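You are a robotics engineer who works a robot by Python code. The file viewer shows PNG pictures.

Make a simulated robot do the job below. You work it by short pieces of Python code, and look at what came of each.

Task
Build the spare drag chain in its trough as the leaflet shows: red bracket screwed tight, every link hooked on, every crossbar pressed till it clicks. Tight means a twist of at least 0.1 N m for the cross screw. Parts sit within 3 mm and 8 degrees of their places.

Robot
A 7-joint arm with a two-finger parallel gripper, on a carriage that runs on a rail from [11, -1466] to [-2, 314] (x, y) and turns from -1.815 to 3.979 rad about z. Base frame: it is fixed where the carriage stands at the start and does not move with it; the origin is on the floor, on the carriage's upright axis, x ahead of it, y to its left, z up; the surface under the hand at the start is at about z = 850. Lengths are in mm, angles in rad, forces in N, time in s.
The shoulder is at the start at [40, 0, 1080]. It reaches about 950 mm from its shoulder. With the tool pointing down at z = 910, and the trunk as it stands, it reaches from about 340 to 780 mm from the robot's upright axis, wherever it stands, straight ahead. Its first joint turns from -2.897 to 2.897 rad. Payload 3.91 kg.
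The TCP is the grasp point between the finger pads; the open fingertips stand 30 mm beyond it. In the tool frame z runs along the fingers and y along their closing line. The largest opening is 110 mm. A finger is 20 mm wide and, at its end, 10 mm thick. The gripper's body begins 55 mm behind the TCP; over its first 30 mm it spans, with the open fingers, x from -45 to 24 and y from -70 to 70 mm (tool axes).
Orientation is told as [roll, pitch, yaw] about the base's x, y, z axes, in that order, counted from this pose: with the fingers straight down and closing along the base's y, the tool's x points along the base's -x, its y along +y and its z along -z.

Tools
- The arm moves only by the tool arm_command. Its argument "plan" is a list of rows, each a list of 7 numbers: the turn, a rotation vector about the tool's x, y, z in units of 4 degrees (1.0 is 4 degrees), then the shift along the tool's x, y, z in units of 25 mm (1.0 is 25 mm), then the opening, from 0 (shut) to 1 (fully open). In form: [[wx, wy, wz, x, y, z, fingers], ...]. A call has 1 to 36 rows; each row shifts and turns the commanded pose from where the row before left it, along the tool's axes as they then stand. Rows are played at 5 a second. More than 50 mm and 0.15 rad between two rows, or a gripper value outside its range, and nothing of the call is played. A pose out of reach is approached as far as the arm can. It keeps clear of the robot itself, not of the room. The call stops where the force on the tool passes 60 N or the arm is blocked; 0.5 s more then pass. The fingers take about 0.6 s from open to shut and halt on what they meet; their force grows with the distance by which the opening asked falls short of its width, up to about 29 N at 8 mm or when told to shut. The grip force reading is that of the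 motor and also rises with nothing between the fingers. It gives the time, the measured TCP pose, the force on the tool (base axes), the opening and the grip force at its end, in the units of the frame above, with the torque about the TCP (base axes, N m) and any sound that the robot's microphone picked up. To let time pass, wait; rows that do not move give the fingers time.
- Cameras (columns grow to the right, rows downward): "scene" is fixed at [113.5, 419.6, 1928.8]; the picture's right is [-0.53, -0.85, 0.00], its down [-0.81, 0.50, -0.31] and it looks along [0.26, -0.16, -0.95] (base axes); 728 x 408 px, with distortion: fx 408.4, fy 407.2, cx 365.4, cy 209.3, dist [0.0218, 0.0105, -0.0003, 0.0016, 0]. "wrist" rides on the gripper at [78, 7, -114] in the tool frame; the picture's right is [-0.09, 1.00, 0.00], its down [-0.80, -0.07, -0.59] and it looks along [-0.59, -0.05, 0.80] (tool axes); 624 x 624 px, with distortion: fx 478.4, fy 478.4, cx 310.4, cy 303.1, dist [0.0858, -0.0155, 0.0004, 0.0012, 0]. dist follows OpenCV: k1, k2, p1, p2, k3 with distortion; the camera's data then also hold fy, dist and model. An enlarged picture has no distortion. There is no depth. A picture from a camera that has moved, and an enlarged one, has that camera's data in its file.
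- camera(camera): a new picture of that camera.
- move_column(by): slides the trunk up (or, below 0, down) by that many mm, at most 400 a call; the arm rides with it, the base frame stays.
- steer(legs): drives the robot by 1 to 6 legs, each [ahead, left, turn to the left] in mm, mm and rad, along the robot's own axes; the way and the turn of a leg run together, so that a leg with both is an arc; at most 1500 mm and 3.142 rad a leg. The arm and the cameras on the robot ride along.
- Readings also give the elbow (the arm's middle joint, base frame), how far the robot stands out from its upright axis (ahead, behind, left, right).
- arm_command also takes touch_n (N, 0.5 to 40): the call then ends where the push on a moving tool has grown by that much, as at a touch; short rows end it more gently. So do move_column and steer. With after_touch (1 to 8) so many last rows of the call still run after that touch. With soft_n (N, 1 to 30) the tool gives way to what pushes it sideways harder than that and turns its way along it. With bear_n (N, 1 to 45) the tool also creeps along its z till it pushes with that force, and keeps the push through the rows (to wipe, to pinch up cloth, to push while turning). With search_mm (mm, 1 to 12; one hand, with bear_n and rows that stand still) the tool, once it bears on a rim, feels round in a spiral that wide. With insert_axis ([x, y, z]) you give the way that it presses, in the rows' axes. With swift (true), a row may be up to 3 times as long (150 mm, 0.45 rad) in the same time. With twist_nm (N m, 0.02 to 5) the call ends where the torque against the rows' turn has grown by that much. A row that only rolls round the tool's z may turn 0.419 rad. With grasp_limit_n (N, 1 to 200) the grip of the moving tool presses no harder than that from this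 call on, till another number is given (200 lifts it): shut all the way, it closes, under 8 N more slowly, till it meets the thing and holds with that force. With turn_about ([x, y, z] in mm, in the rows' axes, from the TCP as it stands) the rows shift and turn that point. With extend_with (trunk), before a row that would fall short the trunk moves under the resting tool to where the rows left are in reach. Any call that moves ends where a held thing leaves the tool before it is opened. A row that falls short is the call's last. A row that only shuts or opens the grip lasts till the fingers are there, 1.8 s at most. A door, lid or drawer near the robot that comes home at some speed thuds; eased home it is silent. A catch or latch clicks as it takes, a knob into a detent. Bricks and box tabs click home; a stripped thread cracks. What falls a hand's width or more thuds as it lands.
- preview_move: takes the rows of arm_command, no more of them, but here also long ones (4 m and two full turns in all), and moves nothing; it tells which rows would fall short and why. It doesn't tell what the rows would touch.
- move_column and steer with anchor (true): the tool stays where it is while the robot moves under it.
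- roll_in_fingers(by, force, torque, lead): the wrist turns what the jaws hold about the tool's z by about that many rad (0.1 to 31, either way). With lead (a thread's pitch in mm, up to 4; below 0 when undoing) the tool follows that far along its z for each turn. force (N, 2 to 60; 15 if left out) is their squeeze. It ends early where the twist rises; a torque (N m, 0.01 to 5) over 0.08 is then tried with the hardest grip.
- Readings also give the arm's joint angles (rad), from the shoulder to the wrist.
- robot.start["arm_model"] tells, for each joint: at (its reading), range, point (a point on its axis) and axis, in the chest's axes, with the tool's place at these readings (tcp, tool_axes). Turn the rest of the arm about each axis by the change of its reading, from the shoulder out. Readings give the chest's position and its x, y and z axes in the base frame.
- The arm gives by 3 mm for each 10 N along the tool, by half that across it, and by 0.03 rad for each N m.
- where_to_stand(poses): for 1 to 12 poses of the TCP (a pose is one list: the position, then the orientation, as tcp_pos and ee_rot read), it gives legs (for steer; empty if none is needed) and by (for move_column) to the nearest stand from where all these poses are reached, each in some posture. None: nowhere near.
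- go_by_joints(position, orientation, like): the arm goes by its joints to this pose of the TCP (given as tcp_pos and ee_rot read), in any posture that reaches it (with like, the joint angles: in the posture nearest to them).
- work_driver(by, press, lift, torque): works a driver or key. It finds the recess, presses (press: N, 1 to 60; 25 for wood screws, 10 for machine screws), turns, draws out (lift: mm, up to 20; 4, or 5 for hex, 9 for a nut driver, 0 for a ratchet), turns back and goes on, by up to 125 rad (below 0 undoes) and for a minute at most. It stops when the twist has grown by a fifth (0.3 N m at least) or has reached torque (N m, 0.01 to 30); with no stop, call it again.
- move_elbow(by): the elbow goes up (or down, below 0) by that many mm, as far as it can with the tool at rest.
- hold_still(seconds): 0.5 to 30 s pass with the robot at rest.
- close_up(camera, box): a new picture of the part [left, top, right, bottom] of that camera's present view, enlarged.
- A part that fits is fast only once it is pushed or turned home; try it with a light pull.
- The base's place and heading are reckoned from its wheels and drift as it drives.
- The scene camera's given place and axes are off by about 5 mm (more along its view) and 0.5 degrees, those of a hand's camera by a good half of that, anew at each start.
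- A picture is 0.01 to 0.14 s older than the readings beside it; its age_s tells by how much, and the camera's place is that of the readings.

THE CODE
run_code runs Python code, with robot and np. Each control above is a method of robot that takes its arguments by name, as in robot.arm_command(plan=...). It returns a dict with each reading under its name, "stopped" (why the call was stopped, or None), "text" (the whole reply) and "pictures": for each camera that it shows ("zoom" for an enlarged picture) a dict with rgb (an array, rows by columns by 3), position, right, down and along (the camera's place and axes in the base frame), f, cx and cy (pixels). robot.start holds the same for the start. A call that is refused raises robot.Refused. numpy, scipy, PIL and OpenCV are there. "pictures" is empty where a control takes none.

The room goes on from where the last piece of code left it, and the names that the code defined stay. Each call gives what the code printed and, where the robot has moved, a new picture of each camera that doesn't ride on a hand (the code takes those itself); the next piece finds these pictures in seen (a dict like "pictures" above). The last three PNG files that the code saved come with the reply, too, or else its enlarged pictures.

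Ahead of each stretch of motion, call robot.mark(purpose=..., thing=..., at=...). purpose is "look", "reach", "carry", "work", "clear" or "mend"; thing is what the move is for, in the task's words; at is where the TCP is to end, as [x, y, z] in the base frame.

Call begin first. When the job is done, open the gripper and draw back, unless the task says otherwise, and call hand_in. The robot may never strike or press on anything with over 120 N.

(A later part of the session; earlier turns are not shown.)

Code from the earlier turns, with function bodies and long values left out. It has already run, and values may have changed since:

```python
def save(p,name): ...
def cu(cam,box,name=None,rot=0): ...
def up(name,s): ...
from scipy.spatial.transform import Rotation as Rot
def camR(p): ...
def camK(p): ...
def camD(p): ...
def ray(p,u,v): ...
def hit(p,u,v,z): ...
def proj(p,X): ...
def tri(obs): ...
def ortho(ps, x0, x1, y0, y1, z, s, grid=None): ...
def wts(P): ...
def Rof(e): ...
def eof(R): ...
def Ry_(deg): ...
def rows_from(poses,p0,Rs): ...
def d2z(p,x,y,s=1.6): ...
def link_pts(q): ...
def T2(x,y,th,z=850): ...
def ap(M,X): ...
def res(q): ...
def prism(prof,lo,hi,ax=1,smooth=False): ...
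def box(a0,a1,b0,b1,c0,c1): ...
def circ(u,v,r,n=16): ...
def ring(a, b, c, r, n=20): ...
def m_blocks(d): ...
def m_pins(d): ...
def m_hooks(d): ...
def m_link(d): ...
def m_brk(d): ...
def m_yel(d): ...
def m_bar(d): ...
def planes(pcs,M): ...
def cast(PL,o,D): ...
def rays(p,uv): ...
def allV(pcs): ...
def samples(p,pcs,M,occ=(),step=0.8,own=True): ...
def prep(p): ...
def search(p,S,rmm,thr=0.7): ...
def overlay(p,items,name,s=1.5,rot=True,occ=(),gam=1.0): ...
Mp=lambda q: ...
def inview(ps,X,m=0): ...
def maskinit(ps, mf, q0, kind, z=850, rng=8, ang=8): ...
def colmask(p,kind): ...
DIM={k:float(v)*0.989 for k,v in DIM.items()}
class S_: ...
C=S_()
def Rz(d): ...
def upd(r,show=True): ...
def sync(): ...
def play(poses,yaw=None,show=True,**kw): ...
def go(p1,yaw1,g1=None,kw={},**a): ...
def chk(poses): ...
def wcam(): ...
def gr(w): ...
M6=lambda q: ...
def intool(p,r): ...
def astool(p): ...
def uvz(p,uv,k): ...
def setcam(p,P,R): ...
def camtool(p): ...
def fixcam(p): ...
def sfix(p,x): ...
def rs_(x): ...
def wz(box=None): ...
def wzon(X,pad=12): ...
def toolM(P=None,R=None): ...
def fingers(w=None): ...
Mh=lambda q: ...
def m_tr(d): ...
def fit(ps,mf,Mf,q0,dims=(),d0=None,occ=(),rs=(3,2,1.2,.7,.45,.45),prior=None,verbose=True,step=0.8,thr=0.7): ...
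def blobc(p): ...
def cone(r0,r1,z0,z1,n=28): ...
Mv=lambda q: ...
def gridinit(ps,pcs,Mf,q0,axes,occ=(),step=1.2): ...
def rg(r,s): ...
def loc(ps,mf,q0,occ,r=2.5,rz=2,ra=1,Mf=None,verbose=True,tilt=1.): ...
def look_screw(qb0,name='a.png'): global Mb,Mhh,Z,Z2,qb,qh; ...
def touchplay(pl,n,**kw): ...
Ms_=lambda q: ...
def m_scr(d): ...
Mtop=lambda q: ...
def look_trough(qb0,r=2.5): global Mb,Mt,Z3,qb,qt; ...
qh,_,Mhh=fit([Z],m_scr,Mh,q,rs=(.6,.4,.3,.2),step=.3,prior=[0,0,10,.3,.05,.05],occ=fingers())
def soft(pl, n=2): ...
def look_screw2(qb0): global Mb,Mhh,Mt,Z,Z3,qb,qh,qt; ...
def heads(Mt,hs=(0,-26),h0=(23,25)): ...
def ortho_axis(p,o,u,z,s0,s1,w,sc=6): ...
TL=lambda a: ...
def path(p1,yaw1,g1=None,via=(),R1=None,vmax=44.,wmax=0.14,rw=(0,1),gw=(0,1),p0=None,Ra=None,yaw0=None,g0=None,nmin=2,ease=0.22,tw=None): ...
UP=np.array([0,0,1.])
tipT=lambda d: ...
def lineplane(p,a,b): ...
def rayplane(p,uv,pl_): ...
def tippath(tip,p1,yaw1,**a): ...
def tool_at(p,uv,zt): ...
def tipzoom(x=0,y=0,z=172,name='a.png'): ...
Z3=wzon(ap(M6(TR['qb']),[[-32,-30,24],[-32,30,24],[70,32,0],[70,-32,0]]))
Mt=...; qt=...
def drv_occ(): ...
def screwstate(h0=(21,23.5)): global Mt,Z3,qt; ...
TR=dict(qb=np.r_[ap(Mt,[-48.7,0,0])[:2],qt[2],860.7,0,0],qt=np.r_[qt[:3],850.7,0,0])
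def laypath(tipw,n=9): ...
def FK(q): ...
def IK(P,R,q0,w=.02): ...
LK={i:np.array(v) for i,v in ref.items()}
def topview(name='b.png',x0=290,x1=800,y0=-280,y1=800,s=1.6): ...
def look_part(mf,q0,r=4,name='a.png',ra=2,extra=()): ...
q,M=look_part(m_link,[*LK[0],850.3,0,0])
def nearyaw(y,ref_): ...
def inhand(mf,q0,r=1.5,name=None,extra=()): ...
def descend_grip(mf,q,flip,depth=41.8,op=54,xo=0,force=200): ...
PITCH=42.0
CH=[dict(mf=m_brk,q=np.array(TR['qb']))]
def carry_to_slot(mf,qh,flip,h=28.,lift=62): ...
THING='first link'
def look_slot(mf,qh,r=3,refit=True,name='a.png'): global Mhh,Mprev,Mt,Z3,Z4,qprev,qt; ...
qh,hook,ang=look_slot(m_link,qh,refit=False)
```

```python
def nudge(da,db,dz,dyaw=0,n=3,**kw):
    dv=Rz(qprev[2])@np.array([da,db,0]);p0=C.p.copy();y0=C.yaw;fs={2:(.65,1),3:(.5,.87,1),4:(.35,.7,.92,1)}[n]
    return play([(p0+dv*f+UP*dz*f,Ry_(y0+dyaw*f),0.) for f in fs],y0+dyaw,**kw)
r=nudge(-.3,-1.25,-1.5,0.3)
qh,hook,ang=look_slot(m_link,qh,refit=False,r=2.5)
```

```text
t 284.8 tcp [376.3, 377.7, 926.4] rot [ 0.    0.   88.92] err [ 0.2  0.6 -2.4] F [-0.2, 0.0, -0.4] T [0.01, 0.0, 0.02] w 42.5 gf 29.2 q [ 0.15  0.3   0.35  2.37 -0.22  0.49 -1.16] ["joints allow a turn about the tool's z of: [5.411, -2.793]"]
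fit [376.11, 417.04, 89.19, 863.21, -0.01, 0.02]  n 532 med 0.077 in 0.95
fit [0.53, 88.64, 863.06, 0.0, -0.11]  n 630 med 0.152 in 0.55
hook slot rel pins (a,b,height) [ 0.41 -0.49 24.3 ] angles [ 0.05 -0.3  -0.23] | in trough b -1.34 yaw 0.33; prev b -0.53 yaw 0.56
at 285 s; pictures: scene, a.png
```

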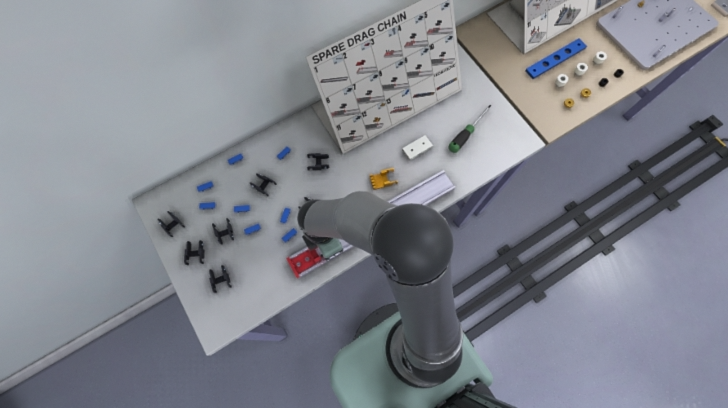

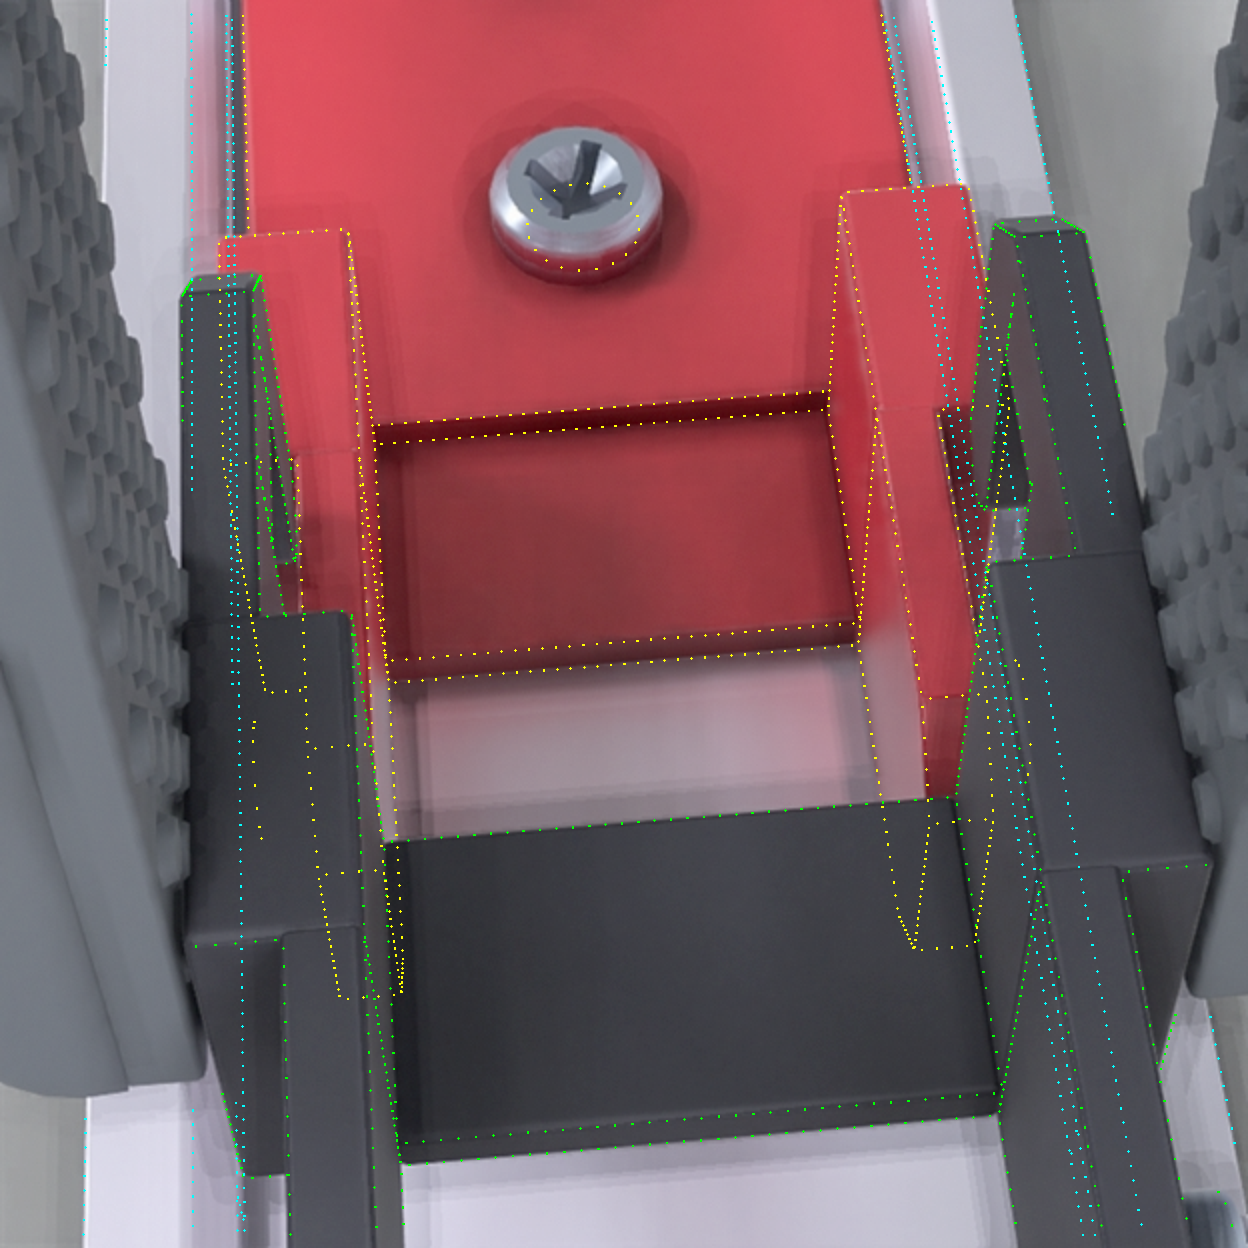

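```python
def lower(da,db,h,n=5,fine=5.):
    dv=Rz(qprev[2])@np.array([da,db,0]);p0=C.p.copy();zs=[.4,1.6,3.2]
    z=3.2
    while z<h-5: z=min(z+4.5,h-4.5);zs.append(z)
    while z<h+3.5: z+=1.8;zs.append(z)
    pl=[(p0+dv-UP*z,C.R,0.) for z in zs];r=touchplay(pl,n);print('went down %.1f of %.1f'%(p0[2]-C.p[2],h));return r
r=lower(-.2,.15,hook[2])
CH[-1]['q']=np.r_[qprev[:3],861.,0,0]
qh,hook,ang=look_slot(m_link,qh,refit=True,r=2)
```

```text
t 287.7 tcp [375.7, 376.6, 902.2] rot [ 0.    0.   88.92] err [-0.2 -0.3  2.2] F [1.0, 0.5, 0.2] T [0.05, 0.01, -0.01] w 42.5 gf 29.3 q [ 0.11  0.37  0.31  2.39 -0.28  0.42 -1.12] ["joints allow a turn about the tool's z of: [5.411, -2.793]", "stopped in row 12: the force on the tool changed by as much as was asked; the commanded pose now lies on the row's line, as far along as the tool got"]
STOPPED stopped in row 12: the force on the tool changed by as much as was asked; the commanded pose now lies on the row's line, as far along as the tool got
went down 26.6 of 24.3
fit [1.68, 0.15, 179.94, 41.2, 0.13, 0.26]  n 862 med 0.049 in 0.91
fit [376.79, 417.71, 89.08, 860.89, -0.01, 0.03]  n 574 med 0.062 in 0.92
fit [0.46, 88.59, 860.76, 0.0, -0.11]  n 519 med 0.060 in 0.67
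hook slot rel pins (a,b,height) [-0.53  0.3   0.2 ] angles [ 0.14 -0.29 -0.15] | in trough b -0.47 yaw 0.34; prev b -0.46 yaw 0.49
at 288 s; pictures: scene, a.png
```

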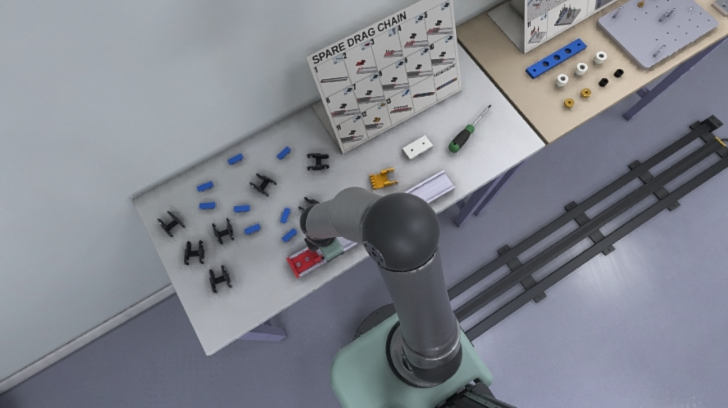

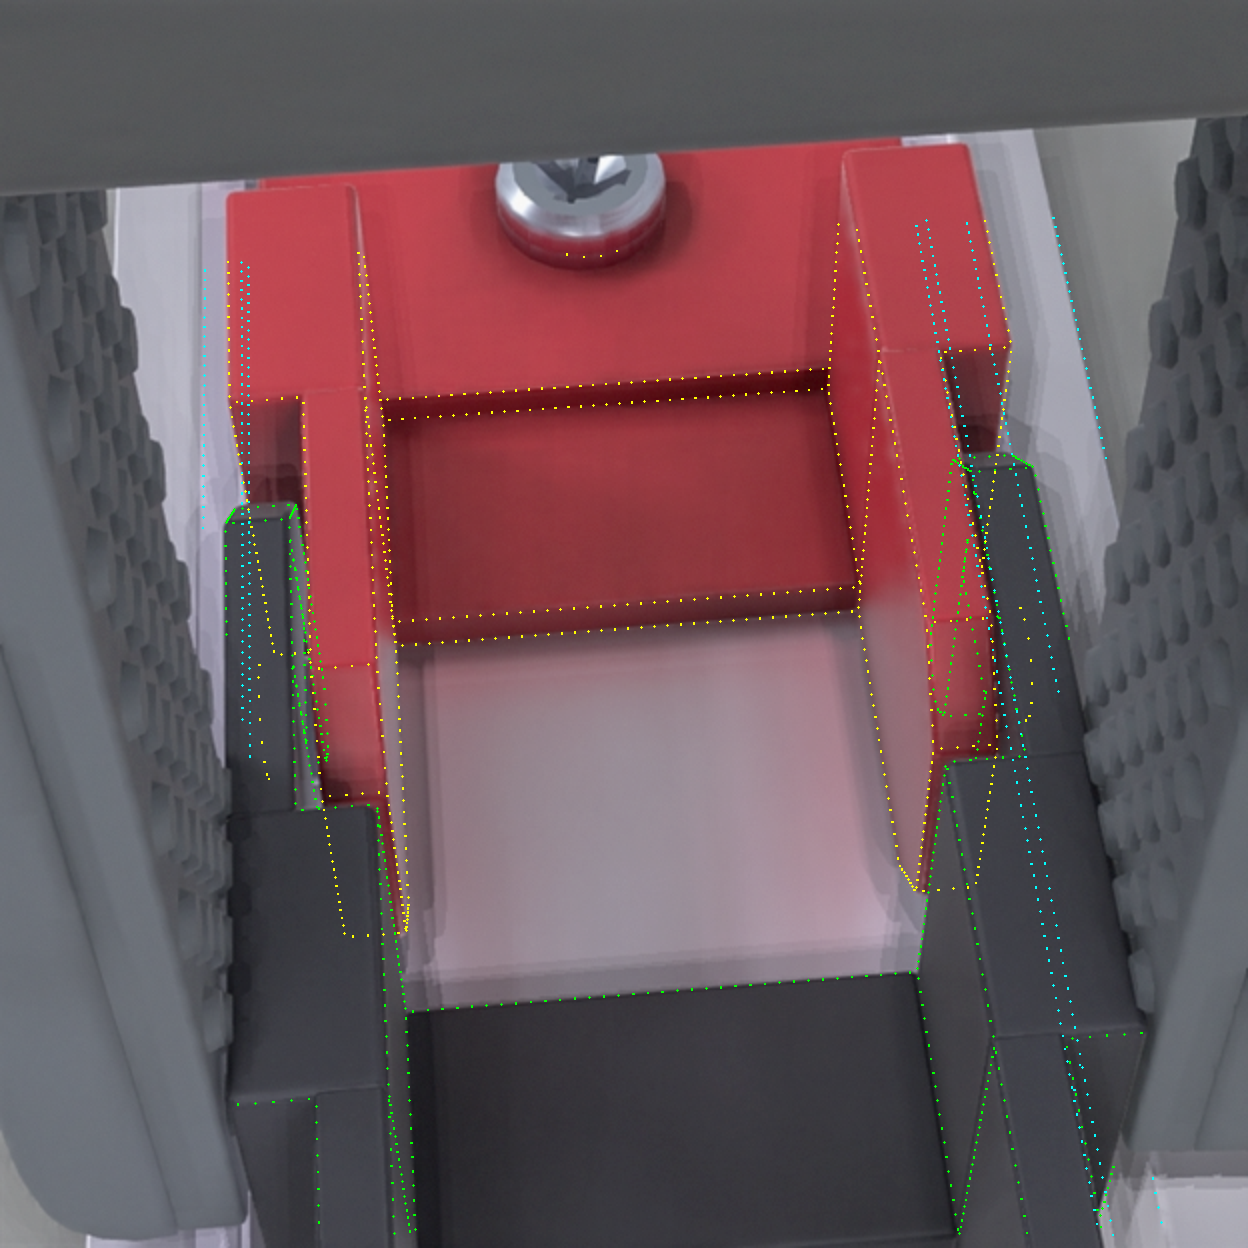

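```python
import inspect
def release_and_hover(mf,nxt,flip,thing,z=948,op=58,opn=54,yawp=None):
    global THING
    robot.mark(purpose='clear',thing=THING,at=(C.p+UP*45).tolist())
    p0=C.p.copy()
    play([(p0,C.R,gr(opn-5)),(p0,C.R,gr(opn)),(p0,C.R,gr(opn)),(p0+UP*3,C.R,gr(opn)),(p0+UP*12,C.R,gr(opn)),(p0+UP*26,C.R,gr(opn))],show=False) if False else None
    THING=thing
    yaw=nearyaw(nxt[2]+(0 if flip else 180),C.yaw) if yawp is None else yawp
    tgt=np.array([nxt[0],nxt[1],z])
    pre=[(p0,C.R,gr(opn)),(p0,C.R,gr(opn)),(p0,C.R,gr(opn))]
    pl=soft(path(tgt,yaw,gr(op),via=[p0+UP*62,np.r_[tgt[:2],z+25]],rw=(.12,.92),g0=gr(opn),gw=(.2,.8)))
    r=robot.preview_move(plan=rows_from(pl,C.p,C.R));assert 'every row' in r['text'],r['text']
    play(pre,show=False)
    robot.mark(purpose='reach',thing=THING,at=[float(nxt[0]),float(nxt[1]),892.])
    return play(pl,yaw)
o=ap(Mhh,[0,0,0]);yw=np.degrees(np.arctan2(Mhh[1,0],Mhh[0,0]));print(o,yw)
CH.append(dict(mf=m_link,q=np.r_[o[:2],yw,861.,0,0]))
r=release_and_hover(m_link,LK[4],True,'second link')
q,M=look_part(m_link,[*LK[4],850.3,0,0])
```

```text
[375.75 375.18 861.  ] 88.93253266480046
t 292.5 tcp [565.1, 594.2, 949.4] rot [-0.17 -0.06 -9.63] err [0.4 1.  1.4] F [0.4, 0.5, -0.3] T [0.01, 0.0, -0.02] w 57.2 gf 0.1 q [-0.48  0.74  0.    1.47 -0.01  0.94  0.65] ["joints allow a turn about the tool's z of: [2.967, -4.189]"]
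fit [563.35, 594.59, -9.61, 847.83, 0.03, -0.06]  n 1019 med 0.069 in 0.86
at 293 s; pictures: scene, a.png
```

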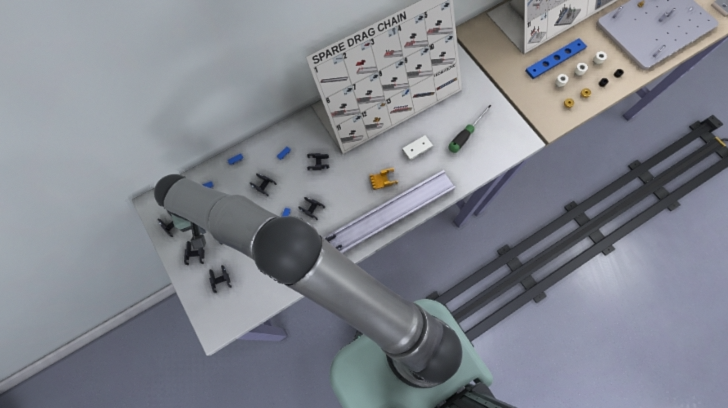

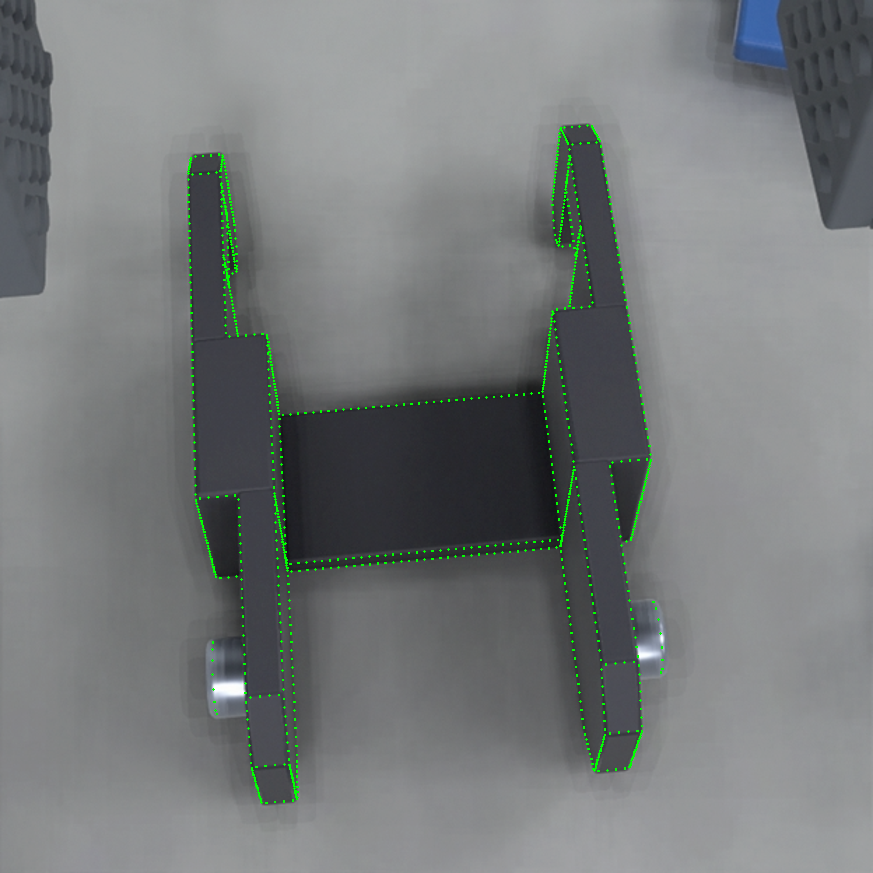

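```python
q[3]=max(q[3],849.3)
qh=descend_grip(m_link,q,True)
if qh is not None:
    r=carry_to_slot(m_link,qh,True)
    qh,hook,ang=look_slot(m_link,qh)
```

```text
t 294.1 tcp [563.0, 593.8, 892.7] rot [-0.17 -0.06 -9.63] err [-0.4 -0.8  1.6] F [0.3, -0.5, -0.9] T [-0.03, 0.04, -0.04] w 54.4 gf 0.0 q [-0.48  0.82  0.    1.49 -0.    0.83  0.66] ["joints allow a turn about the tool's z of: [2.967, -4.363]"]
fit [-0.02, 0.59, 179.98, 42.36, 0.06, 0.21]  n 1014 med 0.051 in 0.93
t 295.1 tcp [563.0, 593.8, 892.6] rot [-0.17 -0.06 -9.63] err [-0.4 -0.8  1.5] F [0.2, 0.0, 0.2] T [0.0, -0.01, -0.02] w 42.1 gf 28.9 q [-0.48  0.82  0.    1.49 -0.    0.83  0.66] ['mean force: [-0.07, -0.2, 0.1]', "joints allow a turn about the tool's z of: [2.967, -4.363]"]
t 299.1 tcp [375.0, 333.8, 931.0] rot [ 0.17 -0.06 88.75] err [ 0.   0.6 -0.1] F [-0.7, -0.3, -0.6] T [0.01, -0.04, 0.01] w 42.1 gf 29.1 q [ 0.29  0.28  0.36  2.39 -0.2   0.5  -1.31] ["joints allow a turn about the tool's z of: [5.585, -2.618]"]
fit [0.01, 0.17, 179.98, 42.11, 0.16, 0.13]  n 916 med 0.033 in 0.93
fit [376.13, 375.4, 89.22, 860.43, -0.04, -0.0]  n 488 med 0.049 in 0.94
fit [0.4, 88.89, 860.32, 0.0, -0.1]  n 579 med 0.119 in 0.64
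hook slot rel pins (a,b,height) [-0.25  0.63 28.57] angles [ 0.2  -0.13 -0.3 ] | in trough b 0.11 yaw 0.03; prev b -0.40 yaw 0.33
at 299 s; pictures: scene, a.png
```

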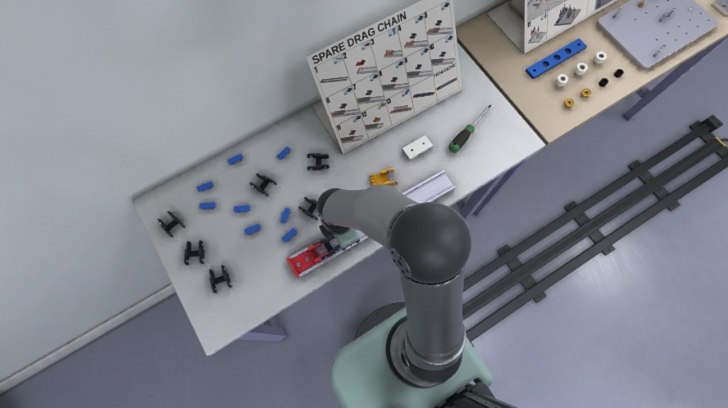

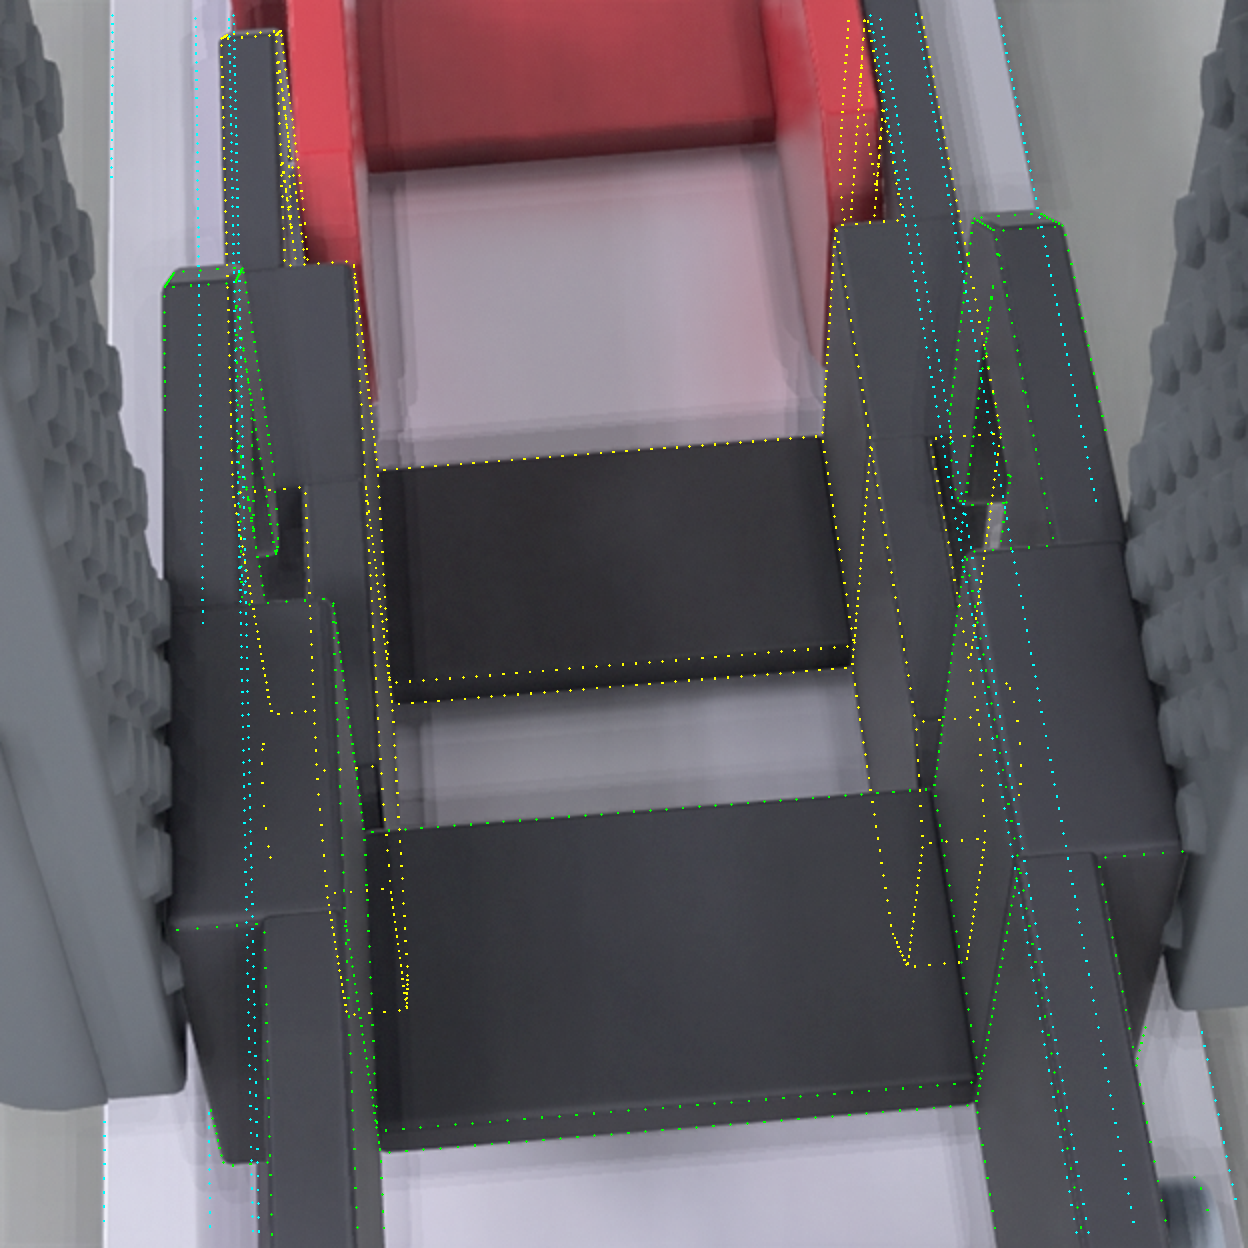

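```python
CH[-1]['q']=np.r_[qprev[:3],861.,0,0]
robot.mark(purpose='carry',thing=THING,at=(C.p-UP*28.5).tolist())
r=nudge(0.05,-0.2,-2.2,dyaw=0.15)
qh,hook,ang=look_slot(m_link,qh,r=1.5,refit=False,name=None)
```

```text
t 299.9 tcp [375.1, 333.5, 929.3] rot [ 0.06  0.   89.27] err [-0.1  0.3  0.4] F [0.6, 0.6, 0.2] T [-0.01, -0.03, -0.01] w 42.1 gf 29.2 q [ 0.29  0.29  0.36  2.39 -0.22  0.49 -1.31] ["joints allow a turn about the tool's z of: [5.585, -2.618]"]
fit [376.25, 375.11, 88.83, 861.47, -0.04, -0.01]  n 490 med 0.045 in 0.93
fit [0.39, 88.51, 861.36, 0.0, -0.11]  n 584 med 0.109 in 0.66
hook slot rel pins (a,b,height) [ 0.08  0.47 25.33] angles [ 0.2  -0.12  0.25] | in trough b -0.23 yaw 0.56; prev b -0.39 yaw 0.31
at 300 s; pictures: scene, 433_zoom.png, 434_zoom.png
```

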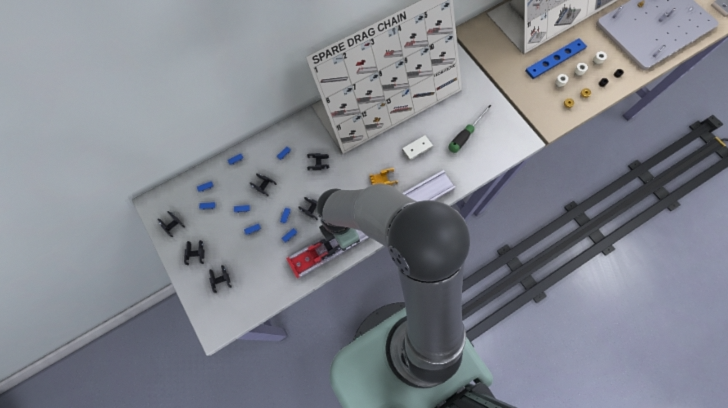

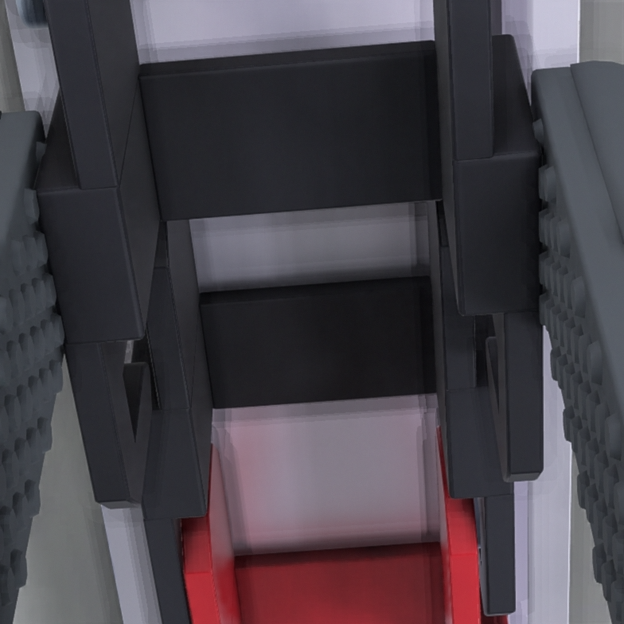

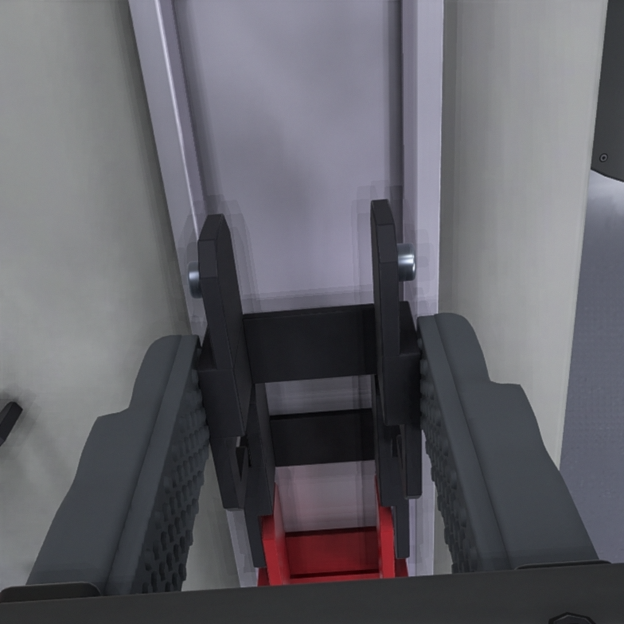

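```python
r=lower(0,-0.15,hook[2])
qh,hook,ang=look_slot(m_link,qh,r=1.5,refit=True)
```

```text
t 302.8 tcp [374.7, 333.0, 904.2] rot [ 0.06  0.   89.27] err [-0.6 -0.2  5.2] F [0.4, -0.1, -0.2] T [-0.01, 0.01, -0.02] w 42.1 gf 29.1 q [ 0.24  0.36  0.31  2.4  -0.27  0.42 -1.25] ["joints allow a turn about the tool's z of: [5.585, -2.618]", "stopped in row 12: the force on the tool changed by as much as was asked; the commanded pose now lies on the row's line, as far along as the tool got"]
STOPPED stopped in row 12: the force on the tool changed by as much as was asked; the commanded pose now lies on the row's line, as far along as the tool got
went down 24.7 of 25.3
fit [0.09, 0.17, 180.02, 41.99, 0.2, 0.09]  n 874 med 0.051 in 0.93
fit [376.17, 375.1, 88.97, 861.86, -0.06, -0.01]  n 492 med 0.051 in 0.95
fit [0.72, 88.51, 861.77, 0.0, -0.11]  n 533 med 0.065 in 0.68
hook slot rel pins (a,b,height) [0.01 0.29 0.39] angles [ 0.26 -0.09  0.07] | in trough b -0.79 yaw 0.53; prev b -0.72 yaw 0.46
at 303 s; pictures: scene, a.png
```

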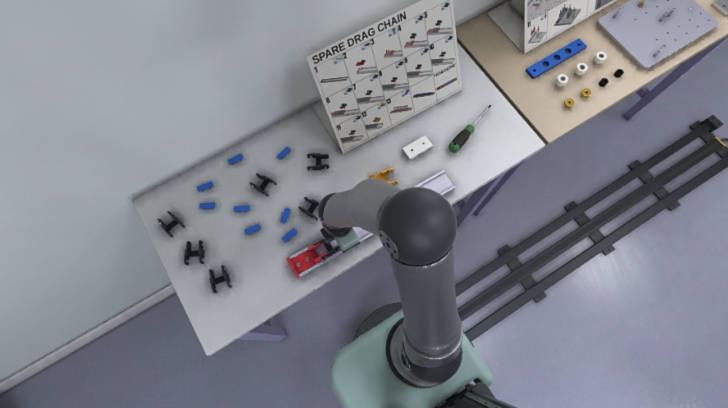

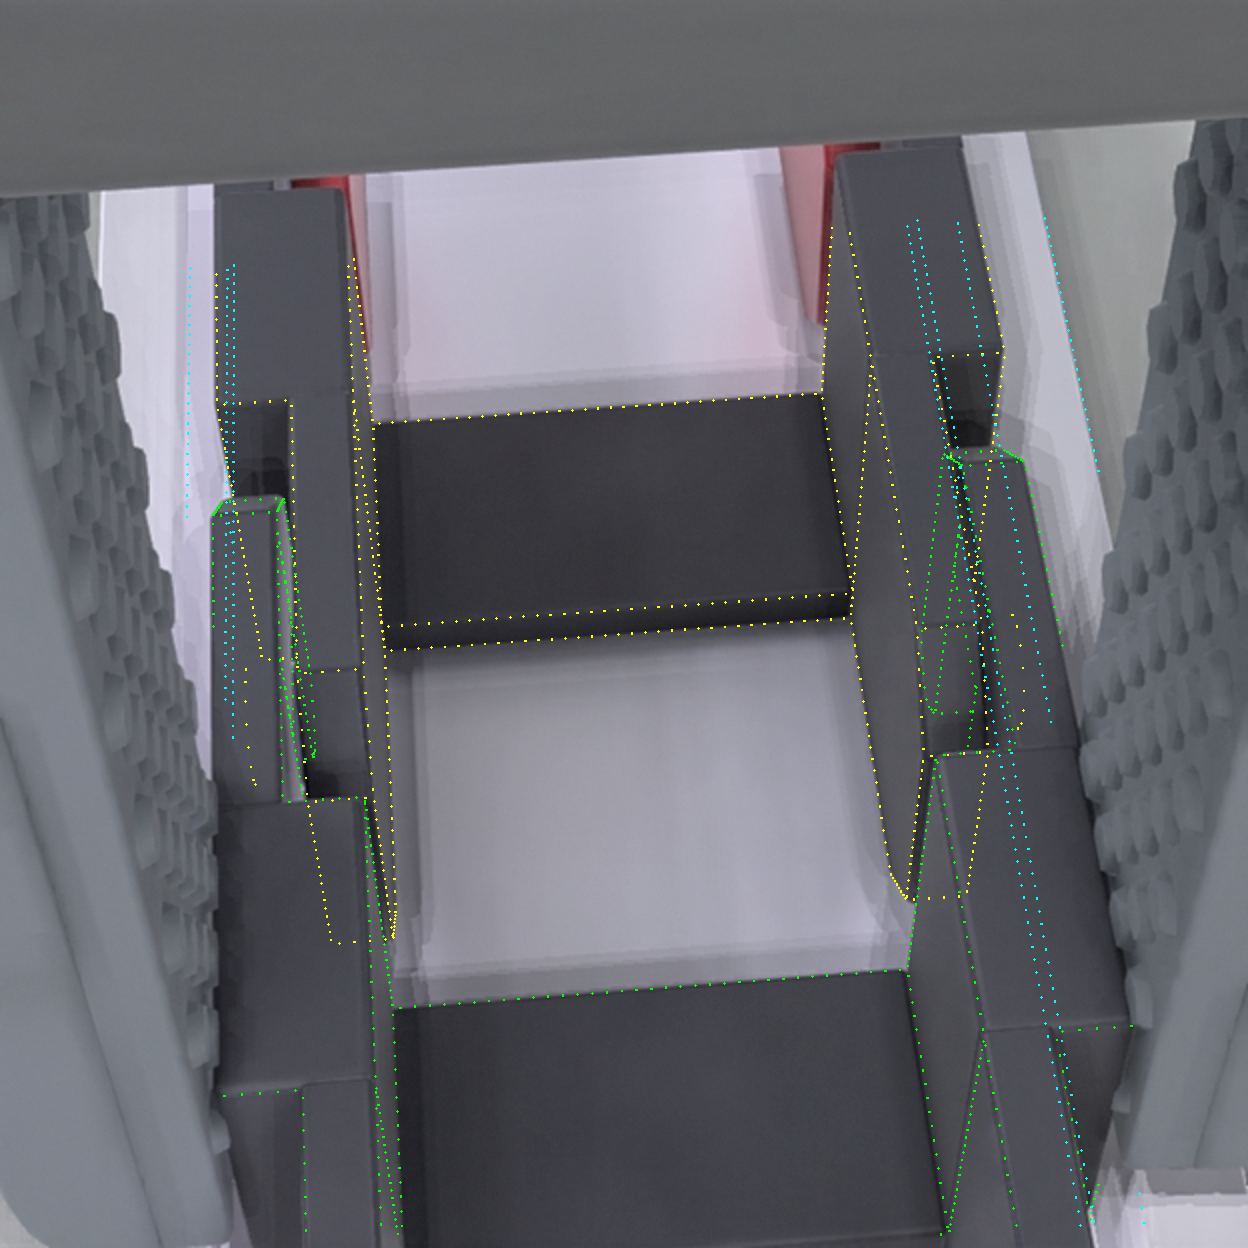

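```python
def book(mf):
    CH[-1]['q']=np.r_[qprev[:3],861.,0,0]
    o=ap(Mhh,[0,0,0]);yw=np.degrees(np.arctan2(Mhh[1,0],Mhh[0,0]));print('booked',o.round(2),round(yw,2))
    CH.append(dict(mf=mf,q=np.r_[o[:2],yw,861.,0,0]))
book(m_link)
r=release_and_hover(m_link,LK[3],False,'third link')
q,M=look_part(m_link,[*LK[3],850.3,0,0])
```

```text
booked [375.15 333.13 862.21] 89.04
t 306.7 tcp [633.4, 440.2, 947.6] rot [-0.11  0.23 28.82] err [ 0.6 -0.  -0.4] F [0.5, 0.2, -0.2] T [-0.01, -0.02, -0.03] w 58.2 gf 0.2 q [-0.12  0.77  0.12  1.41 -0.1   0.97 -0.23] ["joints allow a turn about the tool's z of: [3.84, -3.316]"]
fit [631.16, 441.78, 208.64, 849.26, -0.02, 0.23]  n 1074 med 0.076 in 0.87
at 307 s; pictures: scene, a.png
```

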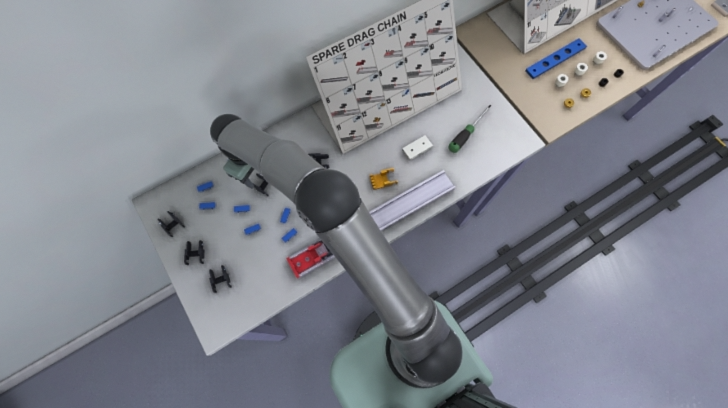

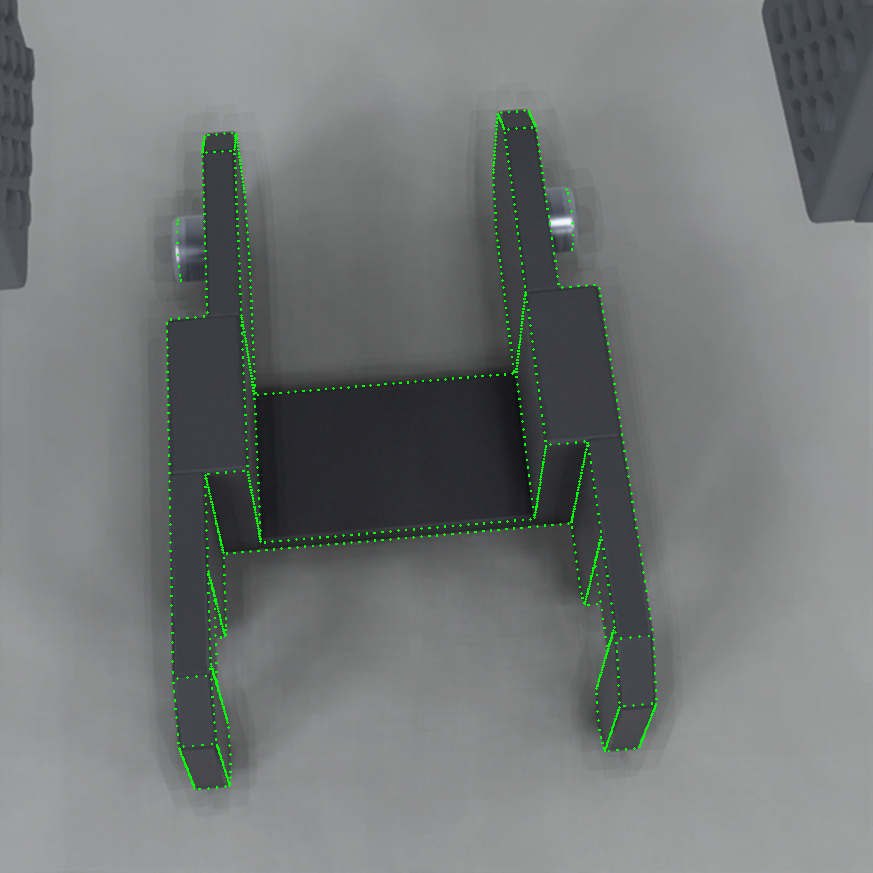

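```python
TYAW=88.7
def carry_to_slot(mf,qh,flip,h=28.,lift=62,db=0.):
    pq=CH[-1]['q'];pin=ap(M6([*pq[:4],0,0]),[-PITCH/2,db,0]);o=pin+Rz(TYAW)@np.array([-PITCH/2,0,0])
    yaw=TYAW-(0 if flip else 180)+(qh[2]-(180 if flip else 0))
    tgt=np.array([o[0],o[1],860.7+h+qh[3]])-Ry_(yaw)@np.array([qh[0],0,0])
    pl=soft(path(tgt,yaw,via=[C.p+UP*lift,np.r_[tgt[:2],max(tgt[2]+32,C.p[2]+lift)]],rw=(.1,.92)))
    r=robot.preview_move(plan=rows_from(pl,C.p,C.R));assert 'every row' in r['text'],r['text']
    robot.mark(purpose='carry',thing=THING,at=(tgt-UP*h).tolist())
    return play(pl,yaw)
q[3]=max(q[3],849.3)
qh=descend_grip(m_link,q,False)
if qh is not None:
    r=carry_to_slot(m_link,qh,False)
    qh,hook,ang=look_slot(m_link,qh)
```

```text
t 308.3 tcp [631.9, 442.4, 892.0] rot [-0.11  0.23 28.82] err [0.7 0.6 0.9] F [0.0, -0.7, 0.3] T [-0.01, 0.03, -0.03] w 54.1 gf 0.2 q [-0.13  0.85  0.11  1.44 -0.12  0.86 -0.22] ["joints allow a turn about the tool's z of: [3.84, -3.316]"]
fit [-0.1, 0.39, 0.08, 40.97, -0.06, -0.45]  n 1042 med 0.053 in 0.95
t 309.4 tcp [631.6, 441.9, 892.0] rot [ 0.    0.11 28.82] err [0.4 0.1 0.9] F [-0.9, -0.1, 0.7] T [0.01, -0.01, -0.03] w 42.1 gf 29.2 q [-0.13  0.85  0.11  1.44 -0.11  0.86 -0.22] ['mean force: [-0.08, -0.09, -0.05]', "joints allow a turn about the tool's z of: [3.84, -3.316]"]
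t 313.9 tcp [374.3, 290.5, 928.4] rot [  0.    -0.17 -91.16] err [-0.  -0.7 -1.3] F [-0.1, -0.7, 0.1] T [0.01, 0.0, 0.0] w 42.1 gf 29.1 q [-0.28  0.3  -0.4   2.39  0.24  0.49  1.28] ["joints allow a turn about the tool's z of: [2.618, -5.585]"]
fit [0.25, 0.1, 0.15, 40.81, 0.14, -0.07]  n 972 med 0.045 in 0.91
fit [375.03, 334.49, 89.21, 862.62, 0.05, -0.01]  n 642 med 0.086 in 0.84
fit [0.84, 88.71, 862.36, -0.0, -0.1]  n 443 med 0.051 in 0.85
hook slot rel pins (a,b,height) [-1.02 -0.18 26.22] angles [ 0.08  0.08 -0.58] | in trough b -1.21 yaw -0.08; prev b -0.84 yaw 0.50
at 314 s; pictures: scene, a.png
```

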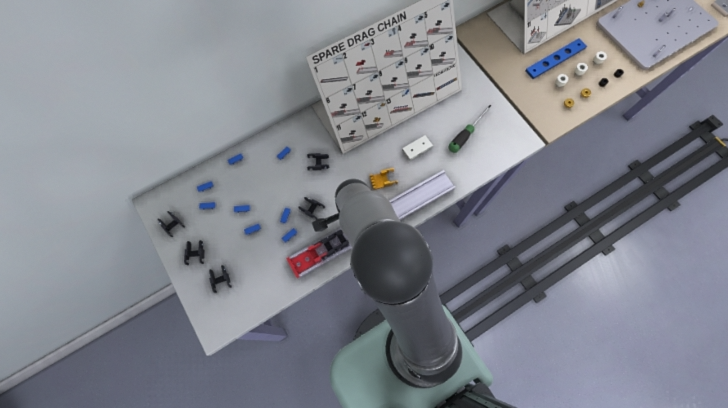

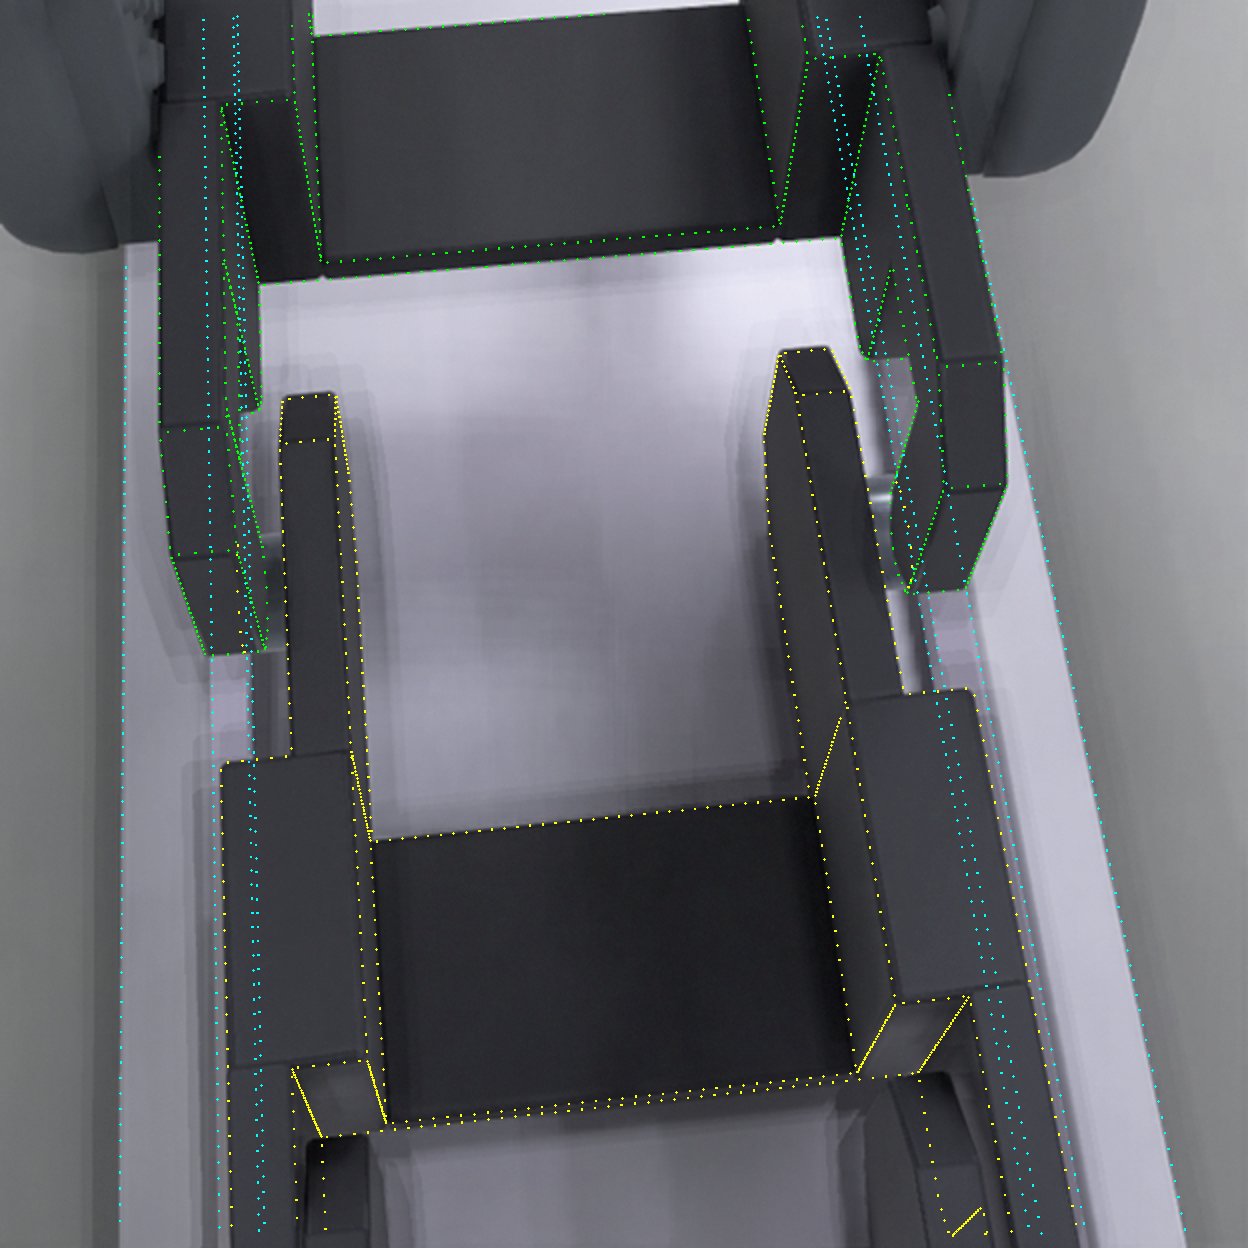

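```python
CH[-1]['q']=np.r_[qprev[:3],861.,0,0]
r=nudge(0.55,0.35,-0.6)
qh,hook,ang=look_slot(m_link,qh,r=1.5,refit=False,name='a.png')
if abs(hook[0])<0.6 and abs(hook[1])<0.5:
    r=lower(0,0.1,hook[2])
    qh,hook,ang=look_slot(m_link,qh,r=1.5,refit=True)
```

```text
t 314.8 tcp [374.1, 292.4, 927.5] rot [  0.    -0.17 -91.16] err [ 0.1  0.6 -1.6] F [-0.1, 0.5, -0.8] T [-0.03, 0.02, -0.03] w 42.1 gf 29.4 q [-0.28  0.3  -0.4   2.39  0.24  0.48  1.28] ["joints allow a turn about the tool's z of: [2.618, -5.585]"]
fit [375.43, 333.08, 89.18, 862.54, 0.05, -0.01]  n 708 med 0.091 in 0.83
fit [0.85, 88.68, 862.27, -0.0, -0.11]  n 423 med 0.044 in 0.85
hook slot rel pins (a,b,height) [ 0.94  0.58 25.69] angles [ 0.08  0.08 -0.55] | in trough b -0.45 yaw -0.05; prev b -0.85 yaw 0.50
at 315 s; pictures: scene, a.png
```

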